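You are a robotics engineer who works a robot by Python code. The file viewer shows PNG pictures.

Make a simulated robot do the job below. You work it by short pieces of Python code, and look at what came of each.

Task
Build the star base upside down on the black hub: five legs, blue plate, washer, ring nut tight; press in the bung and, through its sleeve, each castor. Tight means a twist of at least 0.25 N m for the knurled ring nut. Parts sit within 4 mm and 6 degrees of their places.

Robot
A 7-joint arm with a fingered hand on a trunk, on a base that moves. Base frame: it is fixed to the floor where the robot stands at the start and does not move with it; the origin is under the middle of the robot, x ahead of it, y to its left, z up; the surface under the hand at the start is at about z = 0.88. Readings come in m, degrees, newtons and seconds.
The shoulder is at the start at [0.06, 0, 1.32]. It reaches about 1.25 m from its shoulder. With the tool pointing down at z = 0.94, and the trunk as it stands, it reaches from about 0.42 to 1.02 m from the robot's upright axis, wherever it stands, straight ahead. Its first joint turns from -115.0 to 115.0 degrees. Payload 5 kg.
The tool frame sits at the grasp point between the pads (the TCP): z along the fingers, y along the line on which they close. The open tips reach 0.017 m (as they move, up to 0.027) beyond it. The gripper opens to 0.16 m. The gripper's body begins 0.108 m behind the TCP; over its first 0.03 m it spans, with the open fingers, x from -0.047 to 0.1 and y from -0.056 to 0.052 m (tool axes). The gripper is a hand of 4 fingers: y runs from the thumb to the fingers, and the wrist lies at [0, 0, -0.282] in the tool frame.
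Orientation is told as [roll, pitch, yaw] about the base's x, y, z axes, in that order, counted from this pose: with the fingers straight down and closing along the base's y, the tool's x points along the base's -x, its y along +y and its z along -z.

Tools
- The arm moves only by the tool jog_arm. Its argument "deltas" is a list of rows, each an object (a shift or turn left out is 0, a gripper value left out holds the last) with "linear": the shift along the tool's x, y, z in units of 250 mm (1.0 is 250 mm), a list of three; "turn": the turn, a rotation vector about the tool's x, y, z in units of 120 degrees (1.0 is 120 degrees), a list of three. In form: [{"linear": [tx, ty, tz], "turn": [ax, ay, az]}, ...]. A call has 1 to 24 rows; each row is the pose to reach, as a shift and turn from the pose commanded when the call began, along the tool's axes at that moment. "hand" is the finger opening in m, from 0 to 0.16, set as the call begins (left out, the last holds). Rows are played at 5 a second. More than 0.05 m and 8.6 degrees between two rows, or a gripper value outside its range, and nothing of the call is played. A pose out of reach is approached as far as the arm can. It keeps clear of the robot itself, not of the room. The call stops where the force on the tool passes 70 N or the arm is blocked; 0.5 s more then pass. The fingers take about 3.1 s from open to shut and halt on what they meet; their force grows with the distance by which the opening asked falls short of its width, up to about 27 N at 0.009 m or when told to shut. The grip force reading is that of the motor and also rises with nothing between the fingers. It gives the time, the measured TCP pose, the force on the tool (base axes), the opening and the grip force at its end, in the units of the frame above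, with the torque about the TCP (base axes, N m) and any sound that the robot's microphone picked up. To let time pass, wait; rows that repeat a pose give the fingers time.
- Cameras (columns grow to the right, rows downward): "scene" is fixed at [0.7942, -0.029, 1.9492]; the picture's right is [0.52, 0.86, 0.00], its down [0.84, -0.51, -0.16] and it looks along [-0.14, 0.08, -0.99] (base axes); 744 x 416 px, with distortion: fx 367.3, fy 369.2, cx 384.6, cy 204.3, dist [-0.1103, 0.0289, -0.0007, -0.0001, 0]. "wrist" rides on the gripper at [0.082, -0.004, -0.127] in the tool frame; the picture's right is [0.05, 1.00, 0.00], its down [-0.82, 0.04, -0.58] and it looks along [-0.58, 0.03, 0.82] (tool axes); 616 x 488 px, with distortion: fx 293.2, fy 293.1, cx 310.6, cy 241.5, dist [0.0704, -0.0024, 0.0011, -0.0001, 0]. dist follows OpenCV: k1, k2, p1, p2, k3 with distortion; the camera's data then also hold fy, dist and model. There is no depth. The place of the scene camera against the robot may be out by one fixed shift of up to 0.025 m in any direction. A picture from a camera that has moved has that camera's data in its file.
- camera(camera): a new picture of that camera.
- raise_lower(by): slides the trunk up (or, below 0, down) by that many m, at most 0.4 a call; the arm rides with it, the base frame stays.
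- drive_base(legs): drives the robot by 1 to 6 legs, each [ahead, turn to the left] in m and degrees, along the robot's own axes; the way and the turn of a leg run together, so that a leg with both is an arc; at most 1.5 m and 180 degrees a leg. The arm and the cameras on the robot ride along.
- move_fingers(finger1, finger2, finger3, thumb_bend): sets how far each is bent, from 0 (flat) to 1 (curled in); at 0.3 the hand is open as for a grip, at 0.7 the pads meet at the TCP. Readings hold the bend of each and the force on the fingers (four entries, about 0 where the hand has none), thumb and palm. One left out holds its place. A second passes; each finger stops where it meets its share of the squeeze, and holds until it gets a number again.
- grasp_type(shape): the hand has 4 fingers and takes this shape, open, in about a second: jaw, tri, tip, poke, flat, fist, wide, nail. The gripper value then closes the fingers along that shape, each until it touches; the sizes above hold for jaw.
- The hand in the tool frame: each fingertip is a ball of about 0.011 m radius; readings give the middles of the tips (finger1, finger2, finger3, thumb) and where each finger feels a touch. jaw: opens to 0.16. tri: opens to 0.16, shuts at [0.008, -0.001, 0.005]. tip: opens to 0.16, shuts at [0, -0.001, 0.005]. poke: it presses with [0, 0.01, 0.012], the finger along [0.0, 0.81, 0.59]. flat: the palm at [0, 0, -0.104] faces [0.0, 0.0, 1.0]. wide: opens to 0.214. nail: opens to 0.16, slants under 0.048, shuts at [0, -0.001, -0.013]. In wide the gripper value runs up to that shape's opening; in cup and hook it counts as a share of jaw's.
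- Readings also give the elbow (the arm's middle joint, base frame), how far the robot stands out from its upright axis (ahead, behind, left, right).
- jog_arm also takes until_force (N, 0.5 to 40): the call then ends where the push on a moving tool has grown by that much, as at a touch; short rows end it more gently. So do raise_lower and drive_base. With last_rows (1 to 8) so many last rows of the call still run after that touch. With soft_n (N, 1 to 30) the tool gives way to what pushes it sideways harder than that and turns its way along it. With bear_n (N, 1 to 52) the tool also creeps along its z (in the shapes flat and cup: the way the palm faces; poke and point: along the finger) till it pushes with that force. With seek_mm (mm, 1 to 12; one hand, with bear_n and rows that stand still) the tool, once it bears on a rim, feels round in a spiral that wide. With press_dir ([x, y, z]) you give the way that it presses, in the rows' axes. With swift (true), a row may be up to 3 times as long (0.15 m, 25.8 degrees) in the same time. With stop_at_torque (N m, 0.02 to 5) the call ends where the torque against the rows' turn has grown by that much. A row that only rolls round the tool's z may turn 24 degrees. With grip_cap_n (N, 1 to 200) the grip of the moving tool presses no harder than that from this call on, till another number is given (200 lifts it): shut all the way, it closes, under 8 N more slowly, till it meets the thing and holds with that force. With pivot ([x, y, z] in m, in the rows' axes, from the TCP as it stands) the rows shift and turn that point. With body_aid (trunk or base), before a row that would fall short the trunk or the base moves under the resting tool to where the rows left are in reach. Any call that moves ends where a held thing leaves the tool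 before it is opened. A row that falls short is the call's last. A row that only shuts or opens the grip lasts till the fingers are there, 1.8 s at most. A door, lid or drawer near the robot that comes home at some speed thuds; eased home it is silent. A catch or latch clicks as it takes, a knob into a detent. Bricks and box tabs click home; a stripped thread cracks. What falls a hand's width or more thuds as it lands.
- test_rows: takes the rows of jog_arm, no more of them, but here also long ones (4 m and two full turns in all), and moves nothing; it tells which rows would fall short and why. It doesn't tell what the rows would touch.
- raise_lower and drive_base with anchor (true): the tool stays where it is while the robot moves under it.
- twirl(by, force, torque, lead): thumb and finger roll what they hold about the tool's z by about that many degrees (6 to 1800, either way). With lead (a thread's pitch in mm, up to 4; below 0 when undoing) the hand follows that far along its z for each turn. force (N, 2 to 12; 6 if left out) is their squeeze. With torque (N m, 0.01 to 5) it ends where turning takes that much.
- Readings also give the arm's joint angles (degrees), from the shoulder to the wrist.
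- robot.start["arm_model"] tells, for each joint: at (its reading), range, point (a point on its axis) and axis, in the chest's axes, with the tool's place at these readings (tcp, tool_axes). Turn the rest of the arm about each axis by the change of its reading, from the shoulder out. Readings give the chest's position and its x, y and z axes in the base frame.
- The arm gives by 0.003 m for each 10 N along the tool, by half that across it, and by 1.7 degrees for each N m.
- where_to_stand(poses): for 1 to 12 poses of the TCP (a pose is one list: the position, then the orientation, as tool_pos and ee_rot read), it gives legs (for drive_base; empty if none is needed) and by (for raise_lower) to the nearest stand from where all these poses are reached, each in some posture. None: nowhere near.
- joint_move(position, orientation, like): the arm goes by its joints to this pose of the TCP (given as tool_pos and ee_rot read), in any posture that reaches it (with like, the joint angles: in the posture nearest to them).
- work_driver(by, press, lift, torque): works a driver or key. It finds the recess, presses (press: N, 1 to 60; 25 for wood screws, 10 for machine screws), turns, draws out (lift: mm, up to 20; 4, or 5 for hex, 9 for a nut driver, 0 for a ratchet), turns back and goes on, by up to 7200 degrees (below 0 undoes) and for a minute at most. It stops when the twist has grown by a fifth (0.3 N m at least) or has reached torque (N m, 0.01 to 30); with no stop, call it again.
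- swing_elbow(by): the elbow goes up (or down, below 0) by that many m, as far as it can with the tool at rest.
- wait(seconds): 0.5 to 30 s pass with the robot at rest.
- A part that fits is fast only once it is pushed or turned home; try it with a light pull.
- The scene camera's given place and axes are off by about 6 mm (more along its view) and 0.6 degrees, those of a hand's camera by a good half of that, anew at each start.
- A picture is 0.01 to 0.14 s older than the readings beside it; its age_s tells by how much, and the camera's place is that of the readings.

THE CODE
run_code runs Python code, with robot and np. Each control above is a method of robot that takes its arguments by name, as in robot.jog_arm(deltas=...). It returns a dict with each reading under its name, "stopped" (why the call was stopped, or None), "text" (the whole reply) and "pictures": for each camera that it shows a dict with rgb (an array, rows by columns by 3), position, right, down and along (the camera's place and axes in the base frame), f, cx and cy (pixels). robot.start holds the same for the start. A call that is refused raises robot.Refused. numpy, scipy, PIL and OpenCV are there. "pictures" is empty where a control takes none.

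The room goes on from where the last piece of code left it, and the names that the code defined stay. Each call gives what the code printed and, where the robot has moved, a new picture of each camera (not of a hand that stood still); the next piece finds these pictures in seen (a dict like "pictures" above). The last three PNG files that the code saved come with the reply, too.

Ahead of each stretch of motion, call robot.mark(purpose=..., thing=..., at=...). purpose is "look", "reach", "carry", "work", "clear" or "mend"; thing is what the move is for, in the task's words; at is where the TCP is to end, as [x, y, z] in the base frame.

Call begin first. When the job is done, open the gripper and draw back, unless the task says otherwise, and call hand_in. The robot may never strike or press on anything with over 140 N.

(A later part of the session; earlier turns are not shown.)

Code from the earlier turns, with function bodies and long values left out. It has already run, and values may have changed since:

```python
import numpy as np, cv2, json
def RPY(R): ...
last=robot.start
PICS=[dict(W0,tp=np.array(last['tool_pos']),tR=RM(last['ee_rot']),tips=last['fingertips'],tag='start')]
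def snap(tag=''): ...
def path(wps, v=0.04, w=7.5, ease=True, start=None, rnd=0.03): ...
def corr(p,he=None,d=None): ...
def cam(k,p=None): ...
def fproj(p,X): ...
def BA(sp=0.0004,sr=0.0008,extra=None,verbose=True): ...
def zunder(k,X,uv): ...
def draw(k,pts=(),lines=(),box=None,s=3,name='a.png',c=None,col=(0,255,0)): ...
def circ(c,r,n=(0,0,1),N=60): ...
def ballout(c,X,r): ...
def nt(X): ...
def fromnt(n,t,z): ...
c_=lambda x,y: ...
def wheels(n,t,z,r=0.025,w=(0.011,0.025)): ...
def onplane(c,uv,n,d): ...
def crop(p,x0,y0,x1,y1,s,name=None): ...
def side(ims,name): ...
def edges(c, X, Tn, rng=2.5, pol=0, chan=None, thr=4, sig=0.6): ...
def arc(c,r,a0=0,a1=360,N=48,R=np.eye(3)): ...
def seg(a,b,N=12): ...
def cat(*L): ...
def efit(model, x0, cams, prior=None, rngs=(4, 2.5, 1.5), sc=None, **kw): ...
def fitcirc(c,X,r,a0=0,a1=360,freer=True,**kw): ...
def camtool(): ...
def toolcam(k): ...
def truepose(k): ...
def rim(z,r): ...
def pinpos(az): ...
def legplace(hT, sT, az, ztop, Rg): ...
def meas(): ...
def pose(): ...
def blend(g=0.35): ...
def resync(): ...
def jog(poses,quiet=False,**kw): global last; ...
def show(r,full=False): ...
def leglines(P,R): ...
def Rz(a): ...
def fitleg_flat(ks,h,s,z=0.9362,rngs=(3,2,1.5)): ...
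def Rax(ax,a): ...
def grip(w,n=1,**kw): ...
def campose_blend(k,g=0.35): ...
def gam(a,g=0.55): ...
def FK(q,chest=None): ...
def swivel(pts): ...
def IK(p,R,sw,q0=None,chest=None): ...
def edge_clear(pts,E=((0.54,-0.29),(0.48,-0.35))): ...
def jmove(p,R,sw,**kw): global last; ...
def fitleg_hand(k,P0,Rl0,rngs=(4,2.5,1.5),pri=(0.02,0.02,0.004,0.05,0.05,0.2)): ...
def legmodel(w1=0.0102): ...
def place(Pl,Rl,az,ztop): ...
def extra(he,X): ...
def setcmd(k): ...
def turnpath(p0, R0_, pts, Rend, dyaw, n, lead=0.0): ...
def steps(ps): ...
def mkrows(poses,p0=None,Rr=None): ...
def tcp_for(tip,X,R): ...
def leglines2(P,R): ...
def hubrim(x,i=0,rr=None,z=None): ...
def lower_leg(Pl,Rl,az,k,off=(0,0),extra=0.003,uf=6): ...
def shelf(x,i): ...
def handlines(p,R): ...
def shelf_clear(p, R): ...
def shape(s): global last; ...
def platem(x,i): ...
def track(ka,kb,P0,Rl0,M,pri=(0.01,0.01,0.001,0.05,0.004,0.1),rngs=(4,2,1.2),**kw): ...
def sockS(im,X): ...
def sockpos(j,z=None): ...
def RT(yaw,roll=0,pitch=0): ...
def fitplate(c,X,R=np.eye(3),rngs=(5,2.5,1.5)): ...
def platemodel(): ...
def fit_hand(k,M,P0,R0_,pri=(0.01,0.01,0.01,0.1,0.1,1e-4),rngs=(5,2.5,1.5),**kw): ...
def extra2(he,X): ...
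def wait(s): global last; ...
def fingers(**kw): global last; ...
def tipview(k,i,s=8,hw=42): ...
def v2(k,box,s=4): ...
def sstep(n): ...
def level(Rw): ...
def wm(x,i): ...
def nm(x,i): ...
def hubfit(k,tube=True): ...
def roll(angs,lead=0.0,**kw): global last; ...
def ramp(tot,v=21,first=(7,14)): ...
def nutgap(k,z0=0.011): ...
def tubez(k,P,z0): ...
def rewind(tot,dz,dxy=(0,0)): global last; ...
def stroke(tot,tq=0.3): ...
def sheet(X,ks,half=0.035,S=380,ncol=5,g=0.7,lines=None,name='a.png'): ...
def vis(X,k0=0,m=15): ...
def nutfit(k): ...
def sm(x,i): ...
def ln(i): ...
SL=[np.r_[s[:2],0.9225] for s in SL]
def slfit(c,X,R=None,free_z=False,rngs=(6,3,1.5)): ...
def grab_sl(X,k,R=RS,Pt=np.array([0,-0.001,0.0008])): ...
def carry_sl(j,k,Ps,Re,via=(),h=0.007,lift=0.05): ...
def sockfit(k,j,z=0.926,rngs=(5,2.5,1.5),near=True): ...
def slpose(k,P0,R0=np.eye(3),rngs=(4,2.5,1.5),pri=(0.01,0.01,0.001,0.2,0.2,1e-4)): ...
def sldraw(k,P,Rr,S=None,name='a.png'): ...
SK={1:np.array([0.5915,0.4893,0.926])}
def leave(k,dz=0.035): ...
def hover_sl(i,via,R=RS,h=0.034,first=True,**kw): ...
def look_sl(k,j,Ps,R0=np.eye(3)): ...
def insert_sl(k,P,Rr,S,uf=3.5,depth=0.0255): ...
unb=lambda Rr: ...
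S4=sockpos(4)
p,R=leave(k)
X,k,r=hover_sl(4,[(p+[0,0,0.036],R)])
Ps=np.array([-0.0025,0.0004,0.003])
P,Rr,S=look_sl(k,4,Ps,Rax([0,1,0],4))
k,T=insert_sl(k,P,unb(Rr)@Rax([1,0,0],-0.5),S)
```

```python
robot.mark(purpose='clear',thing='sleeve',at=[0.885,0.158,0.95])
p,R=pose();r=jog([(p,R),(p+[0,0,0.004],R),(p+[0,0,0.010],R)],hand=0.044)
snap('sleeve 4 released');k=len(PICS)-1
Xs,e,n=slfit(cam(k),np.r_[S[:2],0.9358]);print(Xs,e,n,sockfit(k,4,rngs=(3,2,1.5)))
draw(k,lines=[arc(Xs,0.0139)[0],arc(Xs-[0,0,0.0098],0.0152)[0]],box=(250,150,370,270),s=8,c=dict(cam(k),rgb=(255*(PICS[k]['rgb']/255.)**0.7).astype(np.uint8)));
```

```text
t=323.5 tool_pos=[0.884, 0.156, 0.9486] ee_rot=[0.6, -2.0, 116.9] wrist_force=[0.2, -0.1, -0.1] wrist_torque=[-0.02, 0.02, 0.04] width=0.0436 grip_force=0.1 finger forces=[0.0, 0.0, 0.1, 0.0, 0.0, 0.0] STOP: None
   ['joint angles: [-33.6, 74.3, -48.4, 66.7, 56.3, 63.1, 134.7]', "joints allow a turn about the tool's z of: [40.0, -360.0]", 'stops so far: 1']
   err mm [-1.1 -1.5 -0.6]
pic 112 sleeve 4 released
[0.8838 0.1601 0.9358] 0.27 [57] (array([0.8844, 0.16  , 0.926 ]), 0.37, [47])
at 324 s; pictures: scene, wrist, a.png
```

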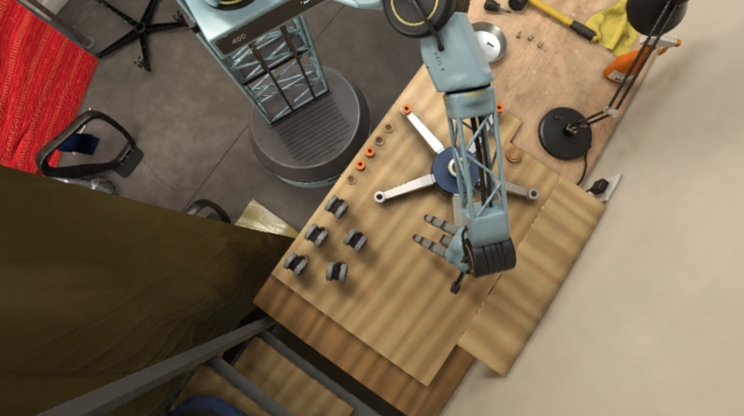

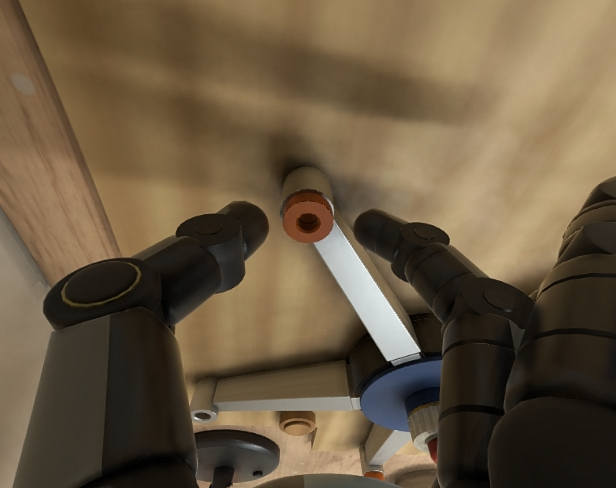

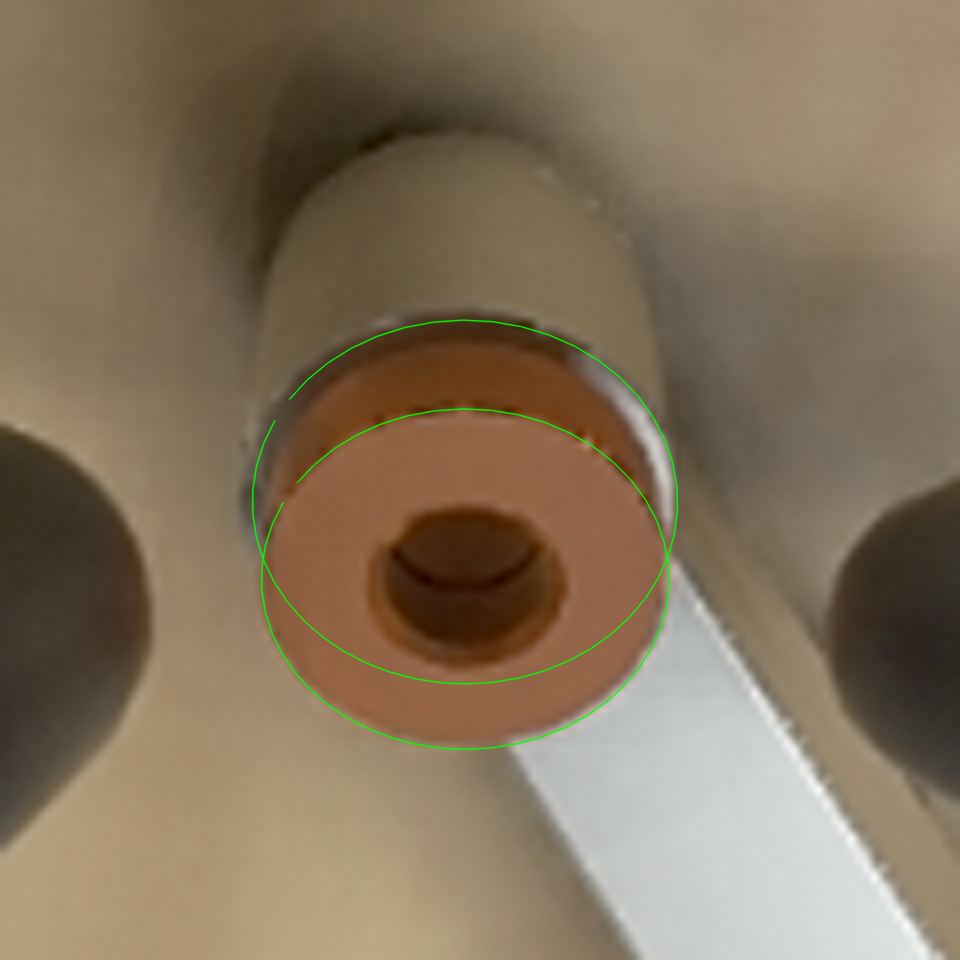

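```python
SK[4]=np.r_[Xs[:2],0.926]
for i in range(5): SL[i][2]=0.9212
p,R=leave(k)
X,k,r=hover_sl(3,[(p+[-0.004,-0.002,0.02],R)],first=False,h=0.032)
if not r['stopped'] and np.linalg.norm(X-SL[3])<0.005:
    Ps,k=grab_sl(X,k,Pt=np.array([0.0004,0.0008,0.0006]))
```

```text
t=326.4 tool_pos=[0.5233, 0.0535, 0.9566] ee_rot=[0.0, 0.1, 113.7] wrist_force=[-1.1, 0.4, -0.1] wrist_torque=[0.01, -0.03, -0.02] width=0.0437 grip_force=0.1 finger forces=[0.1, 0.0, 0.1, 0.1, 0.0, 0.0] STOP: None
   ['joint angles: [-43.7, 49.0, -42.4, 131.6, 76.6, 31.5, 94.8]', "joints allow a turn about the tool's z of: [80.0, -360.0]", 'stops so far: 1']
   err mm [ 0.8 -0.3  2.4]
pic 113 over sleeve 3
sleeve [0.5212 0.0509 0.9212] 0.29 [53] d mm [-1.4 -2.9 -0. ] tool [0.0019 0.001  0.0352] freez [-0.0002  0.0004 -0.001 ]
t=329.2 tool_pos=[0.524, 0.052, 0.9208] ee_rot=[0.1, 0.1, 113.6] wrist_force=[0.1, 0.2, 0.5] wrist_torque=[-0.05, 0.02, -0.01] width=0.0235 grip_force=13.7 finger forces=[0.1, 12.4, 0.0, 0.1, 12.4, 0.0] STOP: None
   ['mean force: [0.11, 0.33, 0.01]', 'touch: [-, [-0.0013, 0.014, 0.0052], -, [-0.0014, -0.0136, 0.0043]]', 'joint angles: [-40.8, 52.7, -38.7, 130.5, 83.2, 30.0, 89.2]', "joints allow a turn about the tool's z of: [80.0, -360.0]", 'stops so far: 1']
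   err mm [ 1.4  0.3 -0.7]
   tips [[0.0298, 0.11, -0.0033], [-0.0007, 0.0216, 0.006], [-0.0298, 0.1144, -0.007], [-0.0006, -0.0246, 0.004]]
pic 114 sleeve gripped
in hand [-1.4  1.3 -1.3] 0.18 [56]
at 329 s; pictures: scene, wrist, b.png, a.png
```

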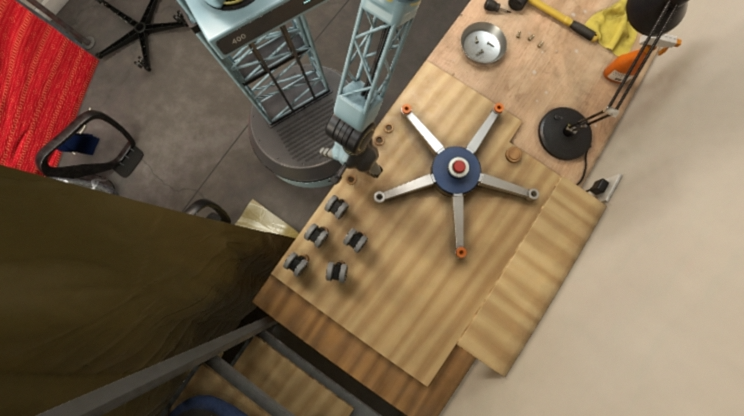

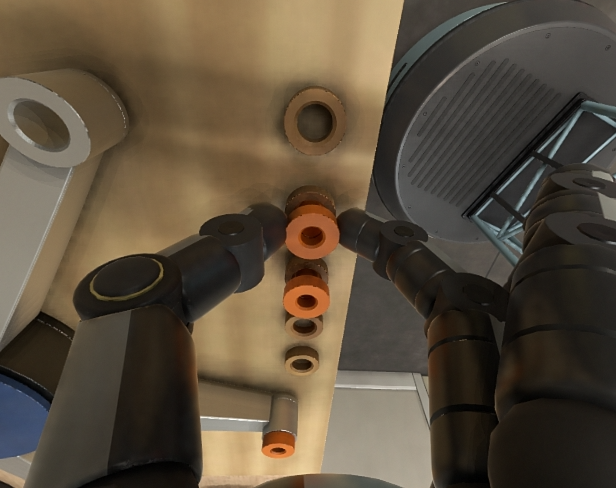

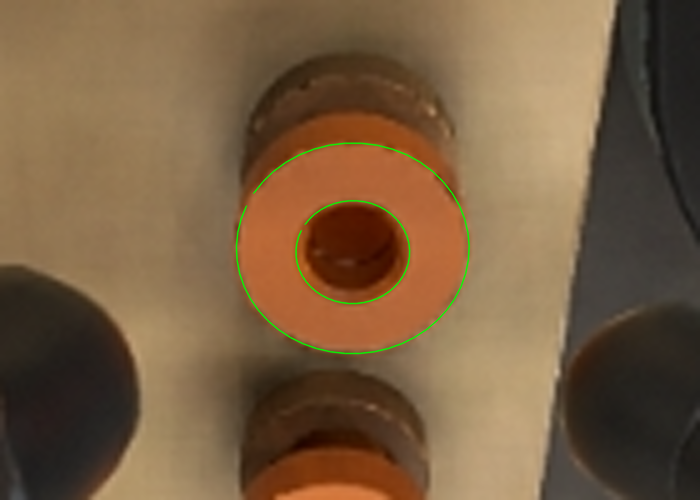

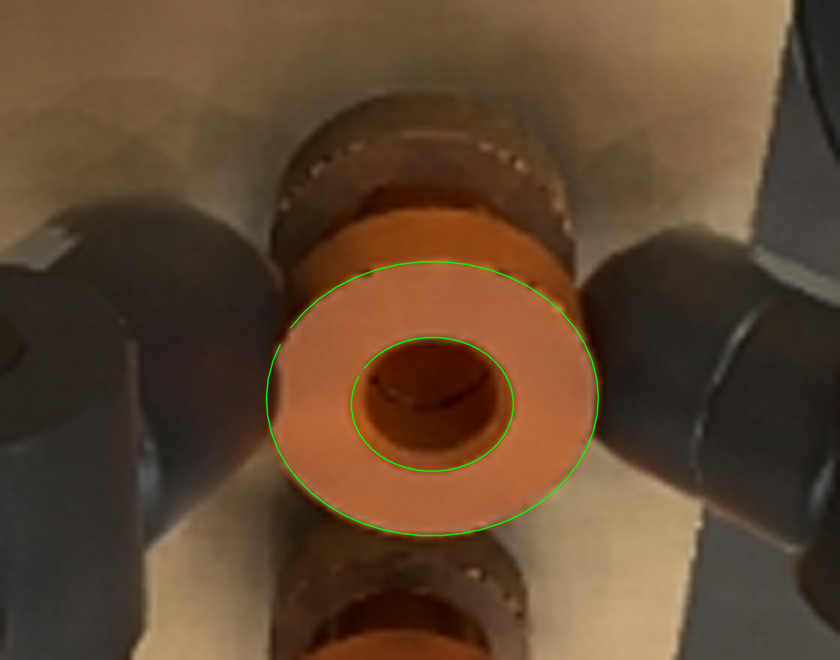

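```python
k=carry_sl(3,k,Ps,RT(102))
P,Rr,S=look_sl(k,3,Ps,Rax([0,1,0],3)@Rax([1,0,0],2))
```

```text
[(0.0, -0.0, 0.016), (0.001, -0.0, 0.045), (0.032, -0.001, 0.051)] 6
t=331.1 tool_pos=[0.6378, 0.0475, 0.9596] ee_rot=[0.0, 0.2, 102.0] wrist_force=[0.5, -1.1, -0.3] wrist_torque=[0.03, 0.03, 0.01] width=0.0235 grip_force=13.8 finger forces=[0.1, 12.3, 0.1, 0.1, 12.4, 0.0] STOP: None
   ['touch: [-, [-0.0016, 0.014, 0.006], -, [-0.0012, -0.0138, 0.0046]]', 'joint angles: [-42.4, 56.5, -47.7, 115.8, 67.6, 41.7, 118.1]', "joints allow a turn about the tool's z of: [60.0, -360.0]", 'stops so far: 1']
   err mm [ 3.  -0.7 -2.1]
[[0.0301, 0.0977, 0.0032], [-0.0007, 0.0216, 0.006], [-0.0302, 0.0935, 0.0058], [0.0005, -0.0231, 0.0045]]
pic 115 sleeve over socket 3
socket [0.6332 0.0486 0.926 ] 0.29 [57] d [-0.  -0.7  0.2] tool [-0.0023  0.0033  0.0336]
inhand [-1.4  1.2 -1.7] d [ 0.  -0.1 -0.5] [-0.03 -1.13  0.  ] 0.2 [87]
inhand [-1.2  1.2 -1.9] d [ 0.1  0.  -0.2] [-0.08 -0.02 -0.  ] 0.2 [86]
axis [ 0.0323 -0.033   0.9989] tip [-0.0003  0.0002  0.028 ]
at 331 s; pictures: scene, wrist, a.png
```

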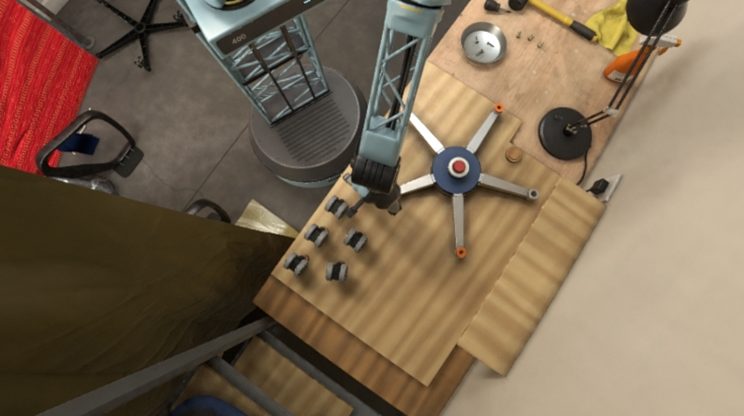

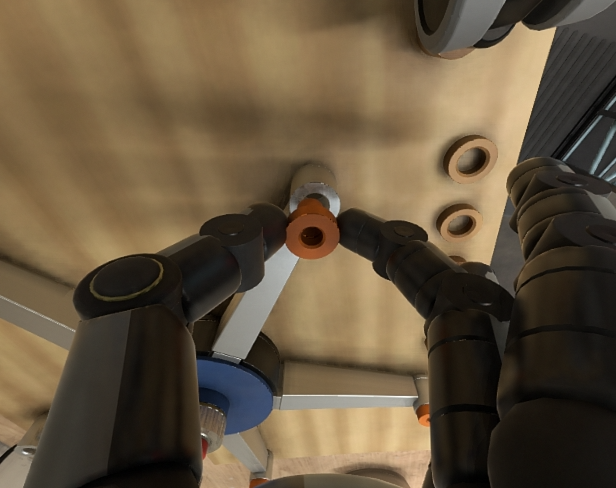

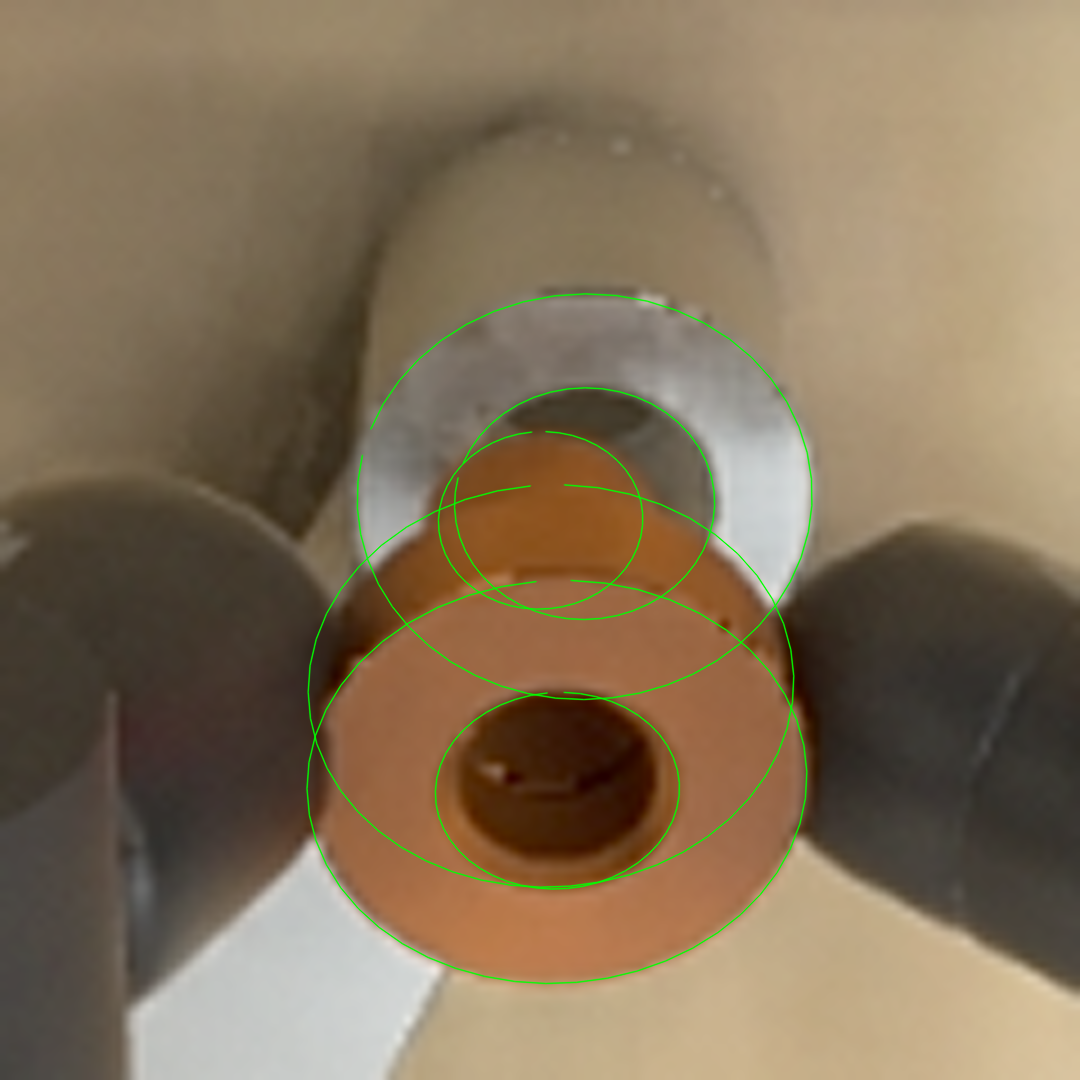

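```python
k,T=insert_sl(k,P,unb(Rr),S)
S0_=sockpos(0)
def RL(yaw,a): return RT(yaw)@Rax([0,1,0],-a)   # lean the hand towards its +x (camera) side
print(RL(0,30)[:,2],RT(0)[:,0])
for yaw in (330,345,360,375,390):
    print(yaw,[[round(shelf_clear(S0_+[0,0,dz],RL(yaw,a)),3) for dz in (0.01,0.045,0.065,0.10)] for a in (25,30,35,40)])
```

```text
tip height 0.0056
t=333.5 tool_pos=[0.6339, 0.0482, 0.9328] ee_rot=[1.7, -0.7, 101.9] wrist_force=[-0.7, -1.4, 1.7] wrist_torque=[-0.02, 0.04, 0.0] width=0.0239 grip_force=14.0 finger forces=[0.0, 12.8, 0.0, 0.0, 12.6, 0.1] STOP: stopped in row 8: the force on the tool changed by as much as was asked; the commanded pose now lies on the row's line, as far along as the tool got
   ['touch: [-, [-0.0018, 0.0143, 0.006], -, [-0.001, -0.014, 0.0047]]', 'joint angles: [-40.6, 59.0, -45.5, 114.2, 68.0, 42.1, 118.1]', "joints allow a turn about the tool's z of: [60.0, -360.0]", 'stops so far: 1', "stopped in row 8: the force on the tool changed by as much as was asked; the commanded pose now lies on the row's line, as far along as the tool got"]
   err mm [-0.7  0.6  4.3]
[[0.0299, 0.098, 0.0042], [-0.0003, 0.0205, 0.0062], [-0.0302, 0.0935, 0.0058], [0.0002, -0.0232, 0.0027]]
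pic 116 sleeve in
top world [0.6312 0.0507 0.9345] in hand [-0.0018  0.0012 -0.0019]
[ 0.5    0.    -0.866] [-1.  0.  0.]
330 [[0.008, -0.001, 0.006, 0.024], [0.02, 0.003, 0.006, 0.029], [0.032, 0.012, 0.012, 0.034], [0.043, 0.022, 0.022, 0.04]]
345 [[0.009, -0.001, 0.006, 0.034], [0.021, 0.005, 0.007, 0.037], [0.033, 0.013, 0.013, 0.041], [0.044, 0.023, 0.023, 0.043]]
360 [[0.011, -0.0, 0.006, 0.035], [0.022, 0.006, 0.008, 0.038], [0.034, 0.015, 0.015, 0.042], [0.045, 0.025, 0.024, 0.044]]
375 [[0.012, -0.0, 0.006, 0.017], [0.024, 0.006, 0.008, 0.022], [0.035, 0.016, 0.017, 0.028], [0.046, 0.027, 0.026, 0.033]]
390 [[0.006, -0.005, 0.006, 0.004], [0.018, 0.002, 0.005, 0.005], [0.03, 0.01, 0.01, 0.008], [0.041, 0.02, 0.02, 0.013]]
at 333 s; pictures: scene, wrist, a.png
```

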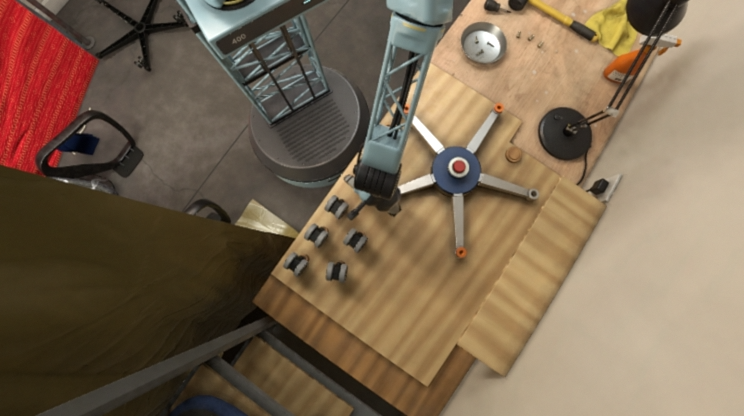

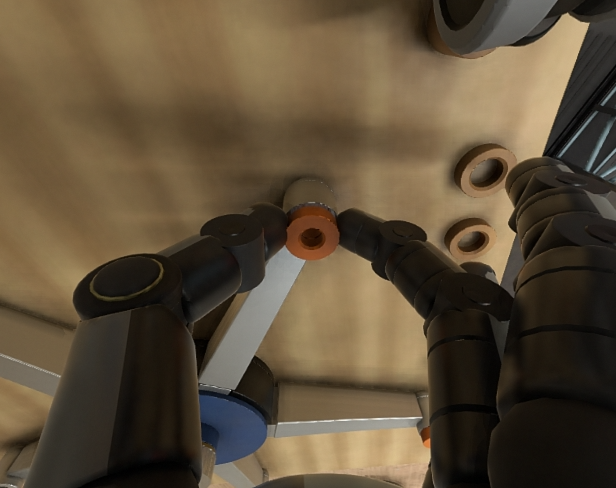

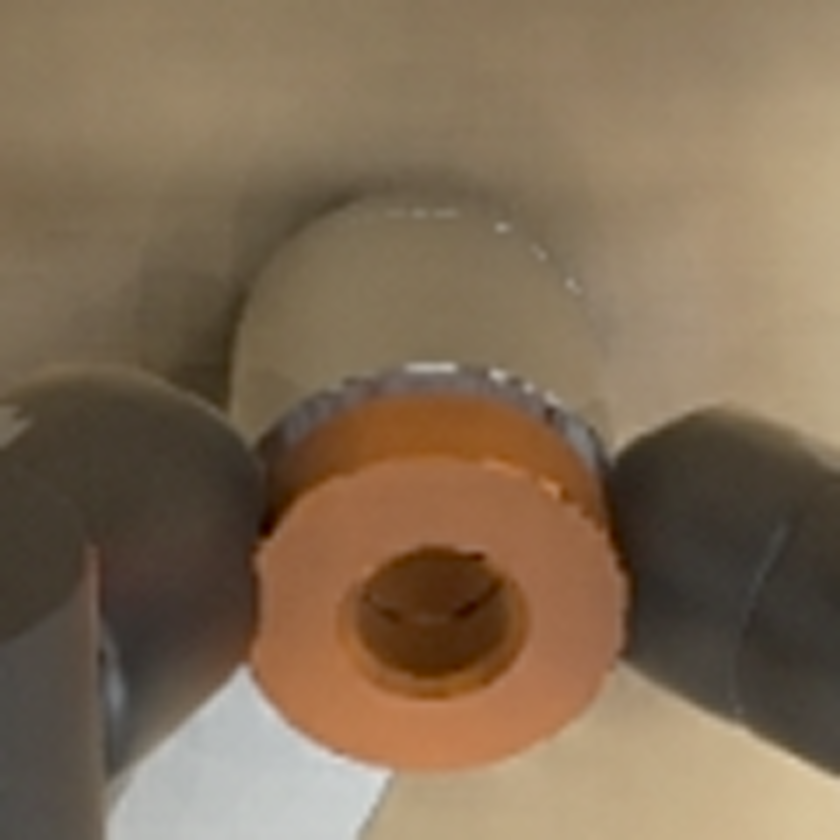

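```python
SK[3]=np.r_[0.6325,0.0495,0.926]
print([(j['at'],j['range']) for j in robot.start['arm_model']['joints']] if 'joints' in robot.start['arm_model'] else robot.start['arm_model'])
setcmd(k);p,R=pose()
for y1,y2 in ((85,30),(70,25),(60,15)):
    ps=[(p+[0,0,0.04],R),(SL[2]+[0,0,0.04],RL(y1,40)),(SL[2],RL(y1,40)),(SL[2]+[0,0,0.07],RL(y1,40)),(np.array([0.7,0.3,1.04]),RL((y1+y2)/2,40)),(S0_+[0,0,0.05],RL(y2,40)),(S0_+[0,0,0.01],RL(y2,40))]
    print(y1,y2,robot.test_rows(deltas=mkrows(ps))['text'])
```

```text
{'at': [-15.26, 31.21, 7.86, 97.81, -5.24, 51.34, -64.74], 'range': [[-112.0, 112.0], [-18.0, 155.0], [-147.0, 147.0], [2.0, 147.0], [-164.0, 164.0], [-115.0, 115.0], [-172.0, 172.0]], 'point': [[0.0599, -0.0002, -0.0999], [0.0599, -0.0002, 0.0001], [0.1347, 0.0202, 0.1282], [0.3431, 0.0831, 0.4049], [0.4733, 0.1401, 0.3464], [0.6946, 0.2445, 0.1507], [0.6946, 0.2445, 0.0807]], 'axis': [[0.0001, 0.0002, -1.0], [-0.2631, 0.9648, 0.0001], [0.4998, 0.1362, 0.8554], [-0.3735, 0.9249, 0.0709], [0.7063, 0.3331, -0.6246], [-0.4268, 0.9044, -0.0003], [0.0003, -0.0002, -1.0]], 'slides': [False, False, False, False, False, False, False], 'tcp': [0.6947, 0.2444, -0.131], 'tool_axes': [[-1.0, 0.0, -0.0003], [0.0, 1.0, -0.0002], [0.0003, -0.0002, -1.0]]}
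85 30 every row is in reach
fingertips at the last pose, as now bent (base frame): [[0.792, 0.504, 0.913], [0.851, 0.45, 0.931], [0.834, 0.524, 0.951], [0.871, 0.411, 0.933]]
70 25 every row is in reach
fingertips at the last pose, as now bent (base frame): [[0.798, 0.51, 0.913], [0.853, 0.45, 0.931], [0.842, 0.526, 0.951], [0.87, 0.409, 0.933]]
60 15 every row is in reach
fingertips at the last pose, as now bent (base frame): [[0.813, 0.519, 0.913], [0.857, 0.451, 0.931], [0.859, 0.527, 0.951], [0.866, 0.408, 0.933]]
at 333 s; pictures: scene, wrist
```

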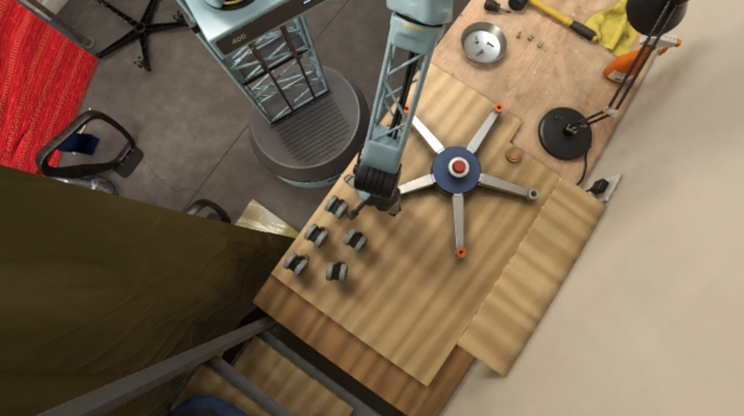

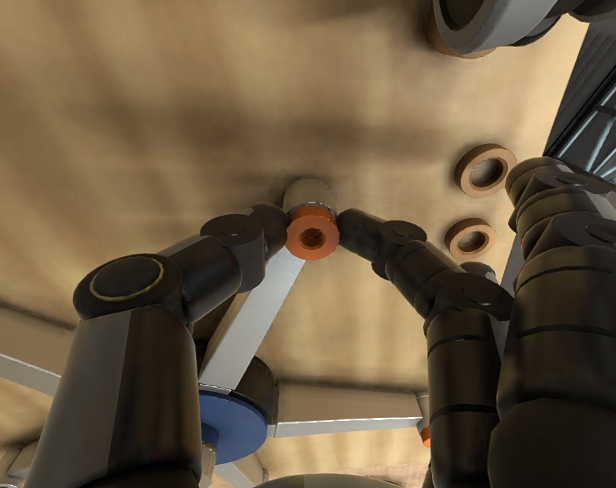

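```python
Rp=RL(75,40);Rk=RL(22,40)
q=np.array(last['joint angles']);print(q,swivel(FK(q)[2]))
for nm_,pp,RR in (('pick',SL[2],Rp),('mid',np.array([0.68,0.27,1.04]),RL(48,40)),('sock',S0_+[0,0,0.012],Rk)):
    for sw in (60,30,0,-30):
        qq,e=IK(pp,RR,sw,q0=q);pts=FK(qq)[2];print(nm_,sw,qq.round(0),round(e,2),'elbow',pts[3].round(2),'wrist',pts[5].round(2),edge_clear(pts))
print([round(shelf_clear(S0_+[0,0,dz],Rk),3) for dz in (0.01,0.03,0.045,0.065,0.08,0.10)])
```

```text
[-40.6  59.  -45.5 114.2  68.   42.1 118.1] 38.44953345512244
pick 60 [-41.  77. -54. 136. 114.  96.  98.] 0.0 elbow [0.45 0.3  1.41] wrist [ 0.46 -0.08  1.14] [0.228, 0.274]
pick 30 [-20.  59. -32. 136. 106.  69.  88.] 0.0 elbow [0.49 0.13 1.55] wrist [ 0.46 -0.08  1.14] [0.228, 0.274]
pick 0 [ 11.  51.   0. 136. 102.  41.  79.] 0.0 elbow [ 0.47 -0.08  1.6 ] wrist [ 0.46 -0.08  1.14] [0.222, 0.27]
pick -30 [ 43.  59.  32. 136. 107.  13.  64.] 0.0 elbow [ 0.4  -0.28  1.55] wrist [ 0.46 -0.08  1.14] [0.133, 0.1]
mid 60 [-68.  69. -67. 125. 126.  73. 153.] 0.0 elbow [0.28 0.42 1.48] wrist [0.56 0.14 1.26] [0.426, 0.492]
mid 30 [-50.  48. -42. 125. 122.  50. 136.] 0.0 elbow [0.33 0.28 1.63] wrist [0.56 0.14 1.26] [0.426, 0.492]
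mid 0 [-15.  39.   0. 125. 131.  27. 110.] 0.0 elbow [0.39 0.09 1.69] wrist [0.56 0.14 1.26] [0.406, 0.449]
mid -30 [ 12.  44.  31. 125. 164.  16.  65.] 0.2 elbow [ 0.43 -0.05  1.66] wrist [0.56 0.14 1.26] [0.264, 0.303]
sock 60 [-54.  67. -35.  89. 129.  19. 172.] 1.09 elbow [0.36 0.37 1.48] wrist [0.69 0.36 1.15] [0.654, 0.716]
sock 30 [-52.  66. -32.  89. 130.  17. 169.] 0.0 elbow [0.37 0.36 1.49] wrist [0.69 0.36 1.15] [0.649, 0.708]
sock 0 [-39.  62. -14.  89. 164.  10. 122.] 0.3 elbow [0.42 0.28 1.52] wrist [0.69 0.36 1.15] [0.586, 0.636]
sock -30 [-39.  61. -13.  89. 164.   9. 121.] 1.01 elbow [0.42 0.28 1.52] wrist [0.69 0.36 1.15] [0.582, 0.633]
[0.047, 0.034, 0.027, 0.026, 0.031, 0.024]
at 333 s; pictures: none, as the robot has not moved
```

```python
SL[2][2]=0.922
PAD=np.array([0,0.0008,0.005])
pg=SL[2]-[0,0,0.005]-Rp@PAD
ph=pg-Rp[:,2]*0.032
setcmd(k);p,R=pose()
ps=[(p,R)]+path([(p+[0,0,0.04],R),(ph+[0.005,-0.008,0.022],Rp),(ph,Rp)],v=0.03,w=6.5,rnd=0.02);print(len(ps),steps(ps))
robot.mark(purpose='reach',thing='sleeve',at=[float(a) for a in pg])
r=jog(ps,hand=0.046);print(r['elbow'],edge_clear(FK(r['joint angles'])[2]))
snap('over sleeve 2 lean');k=len(PICS)-1
u=fproj(cam(k),SL[2][None])[0].round().astype(int);X=SL[2]
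draw(k,lines=[arc(X,0.0139)[0],arc(X,0.0068)[0],arc(X-[0,0,0.0095],0.0142)[0],arc(np.r_[X[:2],0.8925],0.014)[0]],box=(u[0]-70,u[1]-70,u[0]+70,u[1]+40),s=8);
```

```text
12 (np.float64(0.022445854992538865), np.float64(6.48571618072252))
t=337.5 tool_pos=[0.4988, 0.0734, 0.946] ee_rot=[-0.3, -40.0, 75.0] wrist_force=[0.2, -0.2, 0.2] wrist_torque=[0.02, 0.01, -0.02] width=0.0475 grip_force=0.1 finger forces=[0.0, 0.0, 0.0, 0.0, 0.0, 0.1] STOP: None
   ['joint angles: [-14.7, 54.4, -30.2, 136.8, 101.5, 65.0, 87.0]', "joints allow a turn about the tool's z of: [80.0, -270.0]", 'stops so far: 1']
   err mm [ 0.8 -0.9  0.7]
[0.4831, 0.0876, 1.584] [0.209, 0.251]
pic 117 over sleeve 2 lean
at 338 s; pictures: scene, wrist, a.png
```

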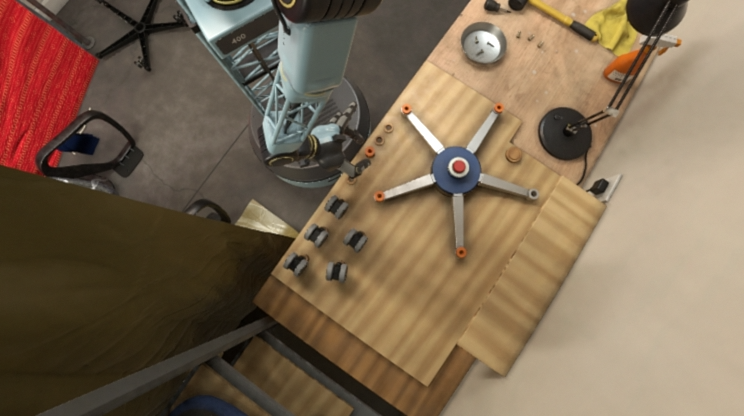

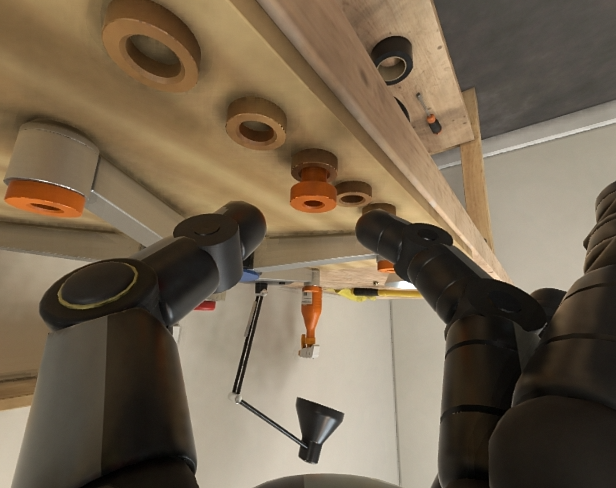

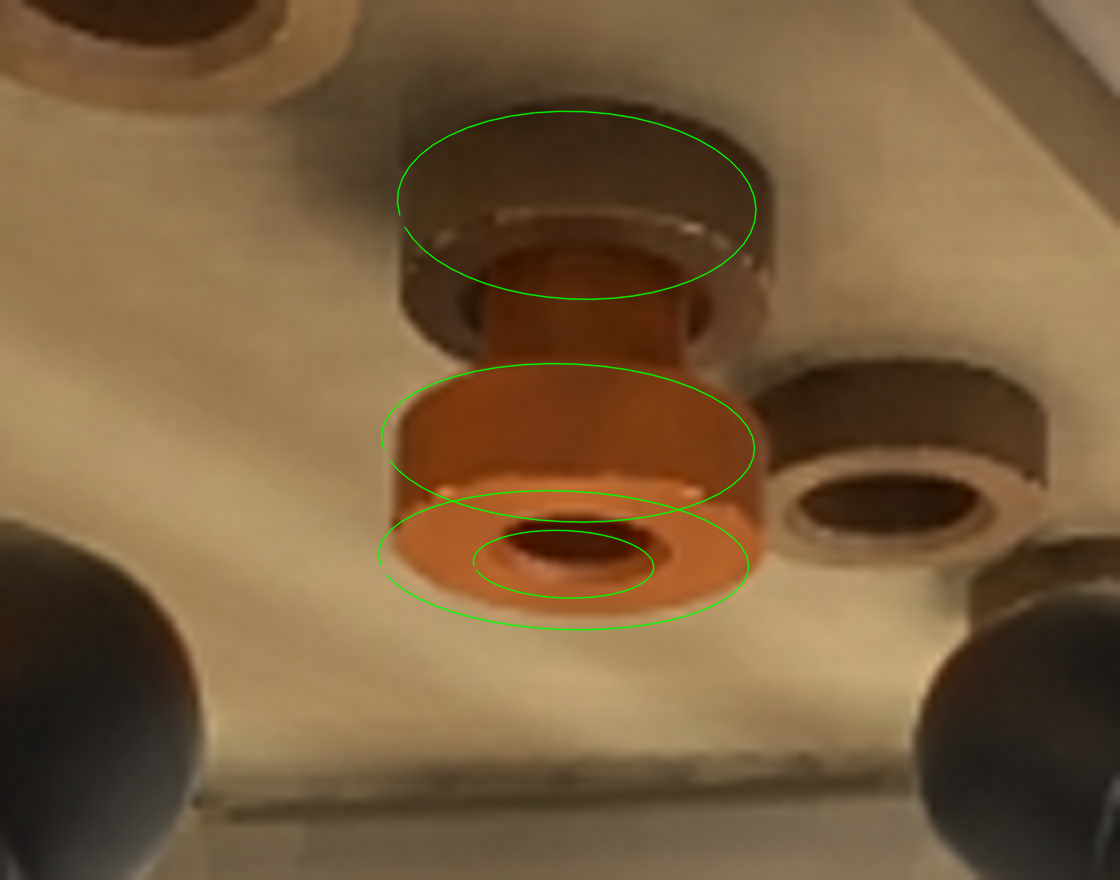

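```python
c=cam(117)
def m(x,i):
    d=x[:3];L=[arc(SL[2]+d,0.0139),arc(SL[2]+d,0.0068,N=16),arc(SL[2]+d-[0,0,0.0097],0.0142,195,315,N=16)]
    for j in (1,3,4): L+=[arc(np.r_[SL[j][:2],x[3]]+d,x[4],N=32)]
    return cat(*L)
x,e,n=efit(m,[0,0,0,0.9025,0.0145],[c],prior=[.005,.005,.005,.002,.002],rngs=(5,3,2,1.5));print(x,e,n,Rp.T@x[:3])
draw(117,lines=[m(x,0)[0][:48]]+[arc(np.r_[SL[j][:2],x[3]]+x[:3],x[4])[0] for j in (0,1,3,4)]+[arc(np.r_[SK[3][:2],0.9357]+x[:3],0.0139)[0]],box=(0,0,420,240),s=4);
```

```text
[-0.0015 -0.0016 -0.0005  0.9018  0.0143] 0.258287009506533 [149] [ 0.0018  0.001  -0.0009]
at 338 s; pictures: a.png
```

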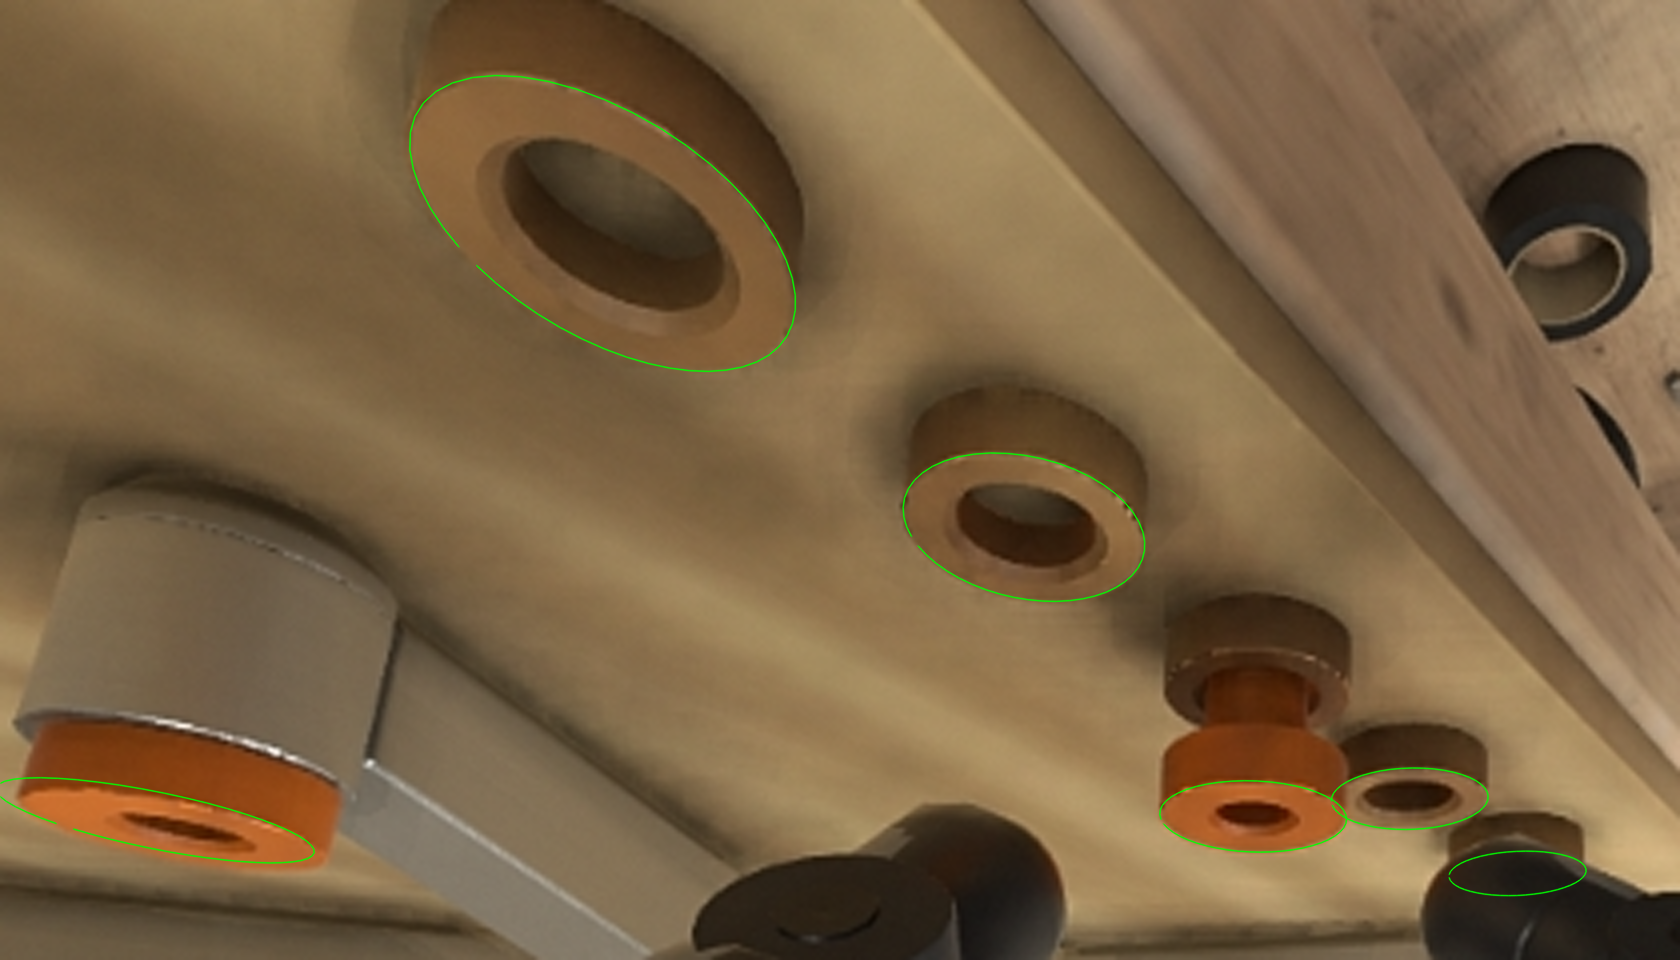

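```python
X=SL[2]+[-0.0013,-0.001,-0.0006]
Pt=PAD+Rp.T@np.array([0,0,0.005]);print(Pt)
Ps,k=grab_sl(X,117,R=Rp,Pt=Pt)
sc=robot.camera(camera='scene')['pictures']['scene'];crop(sc,340,125,400,185,12,'b.png');
```

```text
[-0.0032  0.0008  0.0012]
t=340.9 tool_pos=[0.5026, 0.0939, 0.9196] ee_rot=[0.4, -40.1, 74.6] wrist_force=[0.9, 0.4, 0.3] wrist_torque=[-0.01, 0.03, 0.02] width=0.0249 grip_force=14.4 finger forces=[0.1, 11.2, 0.0, 0.1, 11.0, 0.0] STOP: None
   ['mean force: [0.0, -0.03, -0.14]', 'touch: [-, [-0.0015, 0.0132, 0.006], -, [0.0008, -0.0145, 0.0028]]', 'joint angles: [-15.7, 57.4, -28.0, 135.3, 104.9, 64.9, 86.7]', "joints allow a turn about the tool's z of: [90.0, -280.0]", 'stops so far: 1']
   err mm [ 0.4  0.5 -0.4]
   tips [[0.0305, 0.1045, -0.001], [-0.0003, 0.0214, 0.0067], [-0.0295, 0.1052, -0.0004], [-0.0005, -0.0243, 0.003]]
pic 118 sleeve gripped
in hand [-4.6  1.5  2.1] 0.44 [49]
at 341 s; pictures: scene, wrist, a.png, b.png
```

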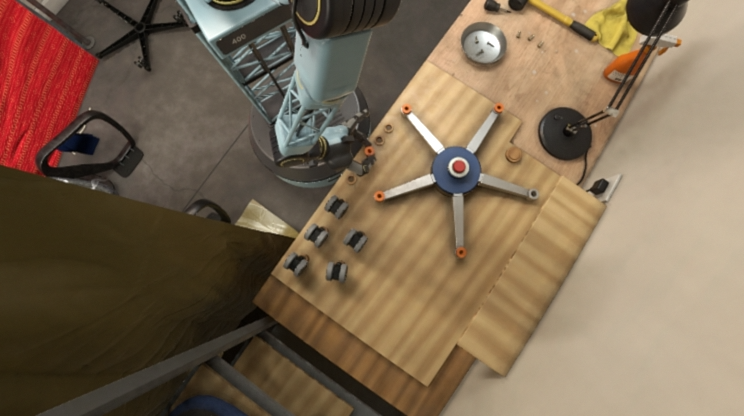

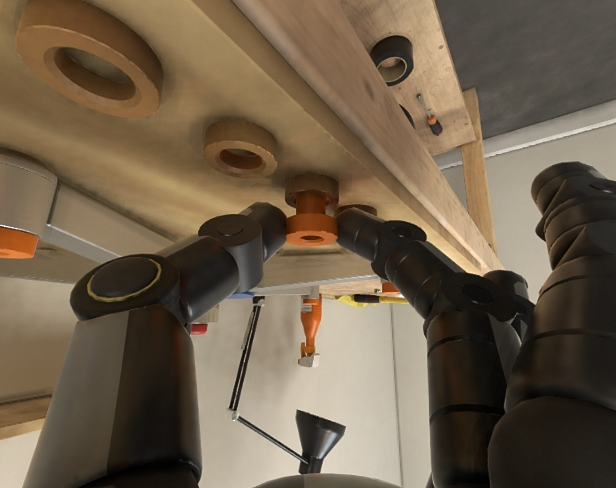

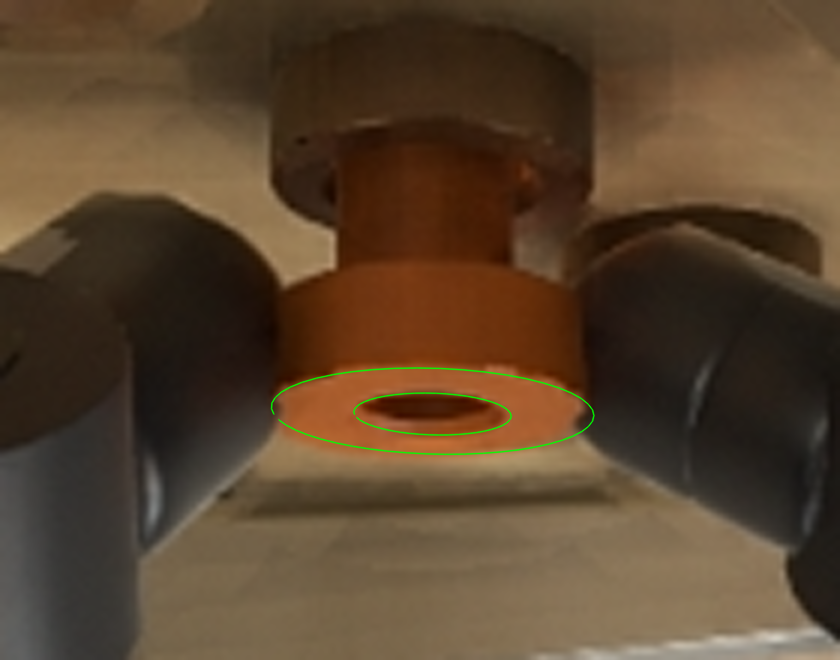

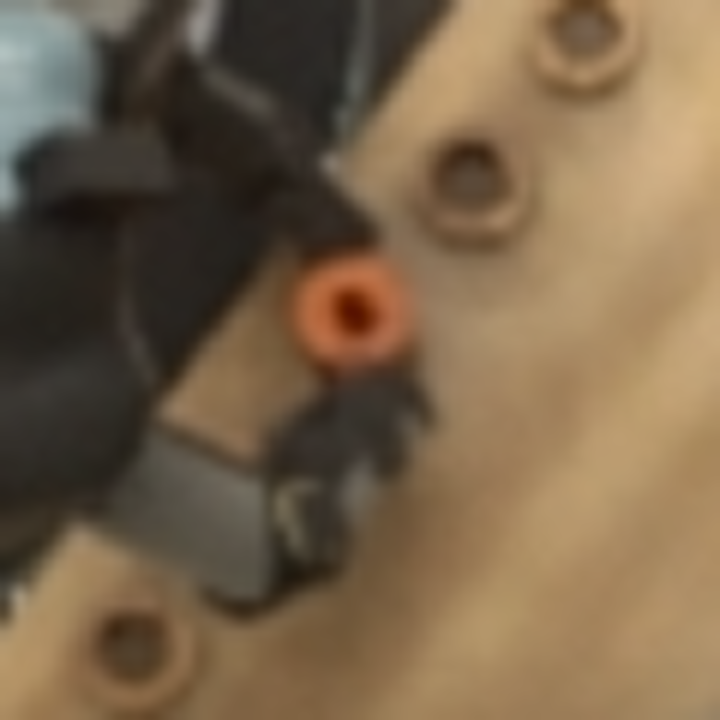

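```python
Ps=np.array([-0.0042,0.0009,0.0016]);setcmd(118);p,R=pose();R0s=R.T@np.diag([1,-1,-1.])
Re=Rz(-53)@R
pe=np.r_[S0_[:2],0.926+0.007+0.030]-Re@Ps
ps=turnpath(p,R,[p+[0,0,0.06],np.array([0.60,0.19,1.04]),np.array([0.74,0.33,1.04]),pe+[-0.02,-0.018,0.016],pe],Re,-53,17,lead=0.12);print(steps(ps))
print([(tuple(float(v) for v in q.round(3)),round(shelf_clear(q,Rn),3)) for q,Rn in ps])
print(robot.test_rows(deltas=mkrows(ps))['text'])
if min(shelf_clear(q,Rn) for q,Rn in ps)>0.02:
    robot.mark(purpose='carry',thing='sleeve',at=[float(a) for a in pe-[0,0,0.027]])
    r=jog(ps);print(r['fingertips'],r['elbow'])
    snap('sleeve over socket 0');k=len(PICS)-1
    p,R=truepose(k)
    draw(k,lines=[arc(S0_,0.0152)[0],arc(S0_,0.0087)[0]],box=(250,130,370,260),s=8,c=dict(cam(k),rgb=(255*(PICS[k]['rgb']/255.)**0.7).astype(np.uint8)))
    sc=robot.camera(camera='scene')['pictures']['scene'];crop(sc,505,165,565,225,12,'b.png');
```

```text
(np.float64(0.03794937148324625), np.float64(3.910861838276479))
[((0.504, 0.094, 0.934), 0.414), ((0.505, 0.095, 0.963), 0.406), ((0.518, 0.109, 0.988), 0.387), ((0.543, 0.133, 1.004), 0.359), ((0.567, 0.157, 1.019), 0.331), ((0.591, 0.181, 1.033), 0.305), ((0.616, 0.206, 1.04), 0.277), ((0.643, 0.233, 1.04), 0.247), ((0.669, 0.259, 1.04), 0.22), ((0.695, 0.285, 1.04), 0.191), ((0.722, 0.312, 1.04), 0.161), ((0.747, 0.336, 1.034), 0.135), ((0.773, 0.358, 1.018), 0.11), ((0.799, 0.38, 1.0), 0.089), ((0.824, 0.402, 0.983), 0.064), ((0.844, 0.419, 0.969), 0.043), ((0.853, 0.427, 0.962), 0.034)]
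every row is in reach
fingertips at the last pose, as now bent (base frame): [[0.789, 0.516, 0.941], [0.846, 0.449, 0.955], [0.832, 0.535, 0.98], [0.861, 0.407, 0.957]]
t=344.8 tool_pos=[0.8508, 0.4279, 0.9601] ee_rot=[0.1, -39.6, 21.9] wrist_force=[0.5, -0.2, -1.1] wrist_torque=[0.03, 0.0, 0.01] width=0.0248 grip_force=13.9 finger forces=[0.0, 10.9, 0.1, 0.1, 10.9, 0.0] STOP: None
   ['touch: [-, [-0.0003, 0.0132, 0.0057], -, [0.0016, -0.0138, 0.0022]]', 'joint angles: [-43.3, 60.1, -19.2, 91.0, 145.7, 10.3, 143.2]', "joints allow a turn about the tool's z of: [50.0, -230.0]", 'stops so far: 1']
   err mm [-2.1  0.4 -1.4]
[[0.0298, 0.0946, 0.0039], [-0.0003, 0.0214, 0.0067], [-0.03, 0.0949, 0.0034], [0.0003, -0.0229, 0.0029]] [0.4002, 0.2997, 1.5367]
pic 119 sleeve over socket 0
at 345 s; pictures: scene, wrist, a.png, b.png
```

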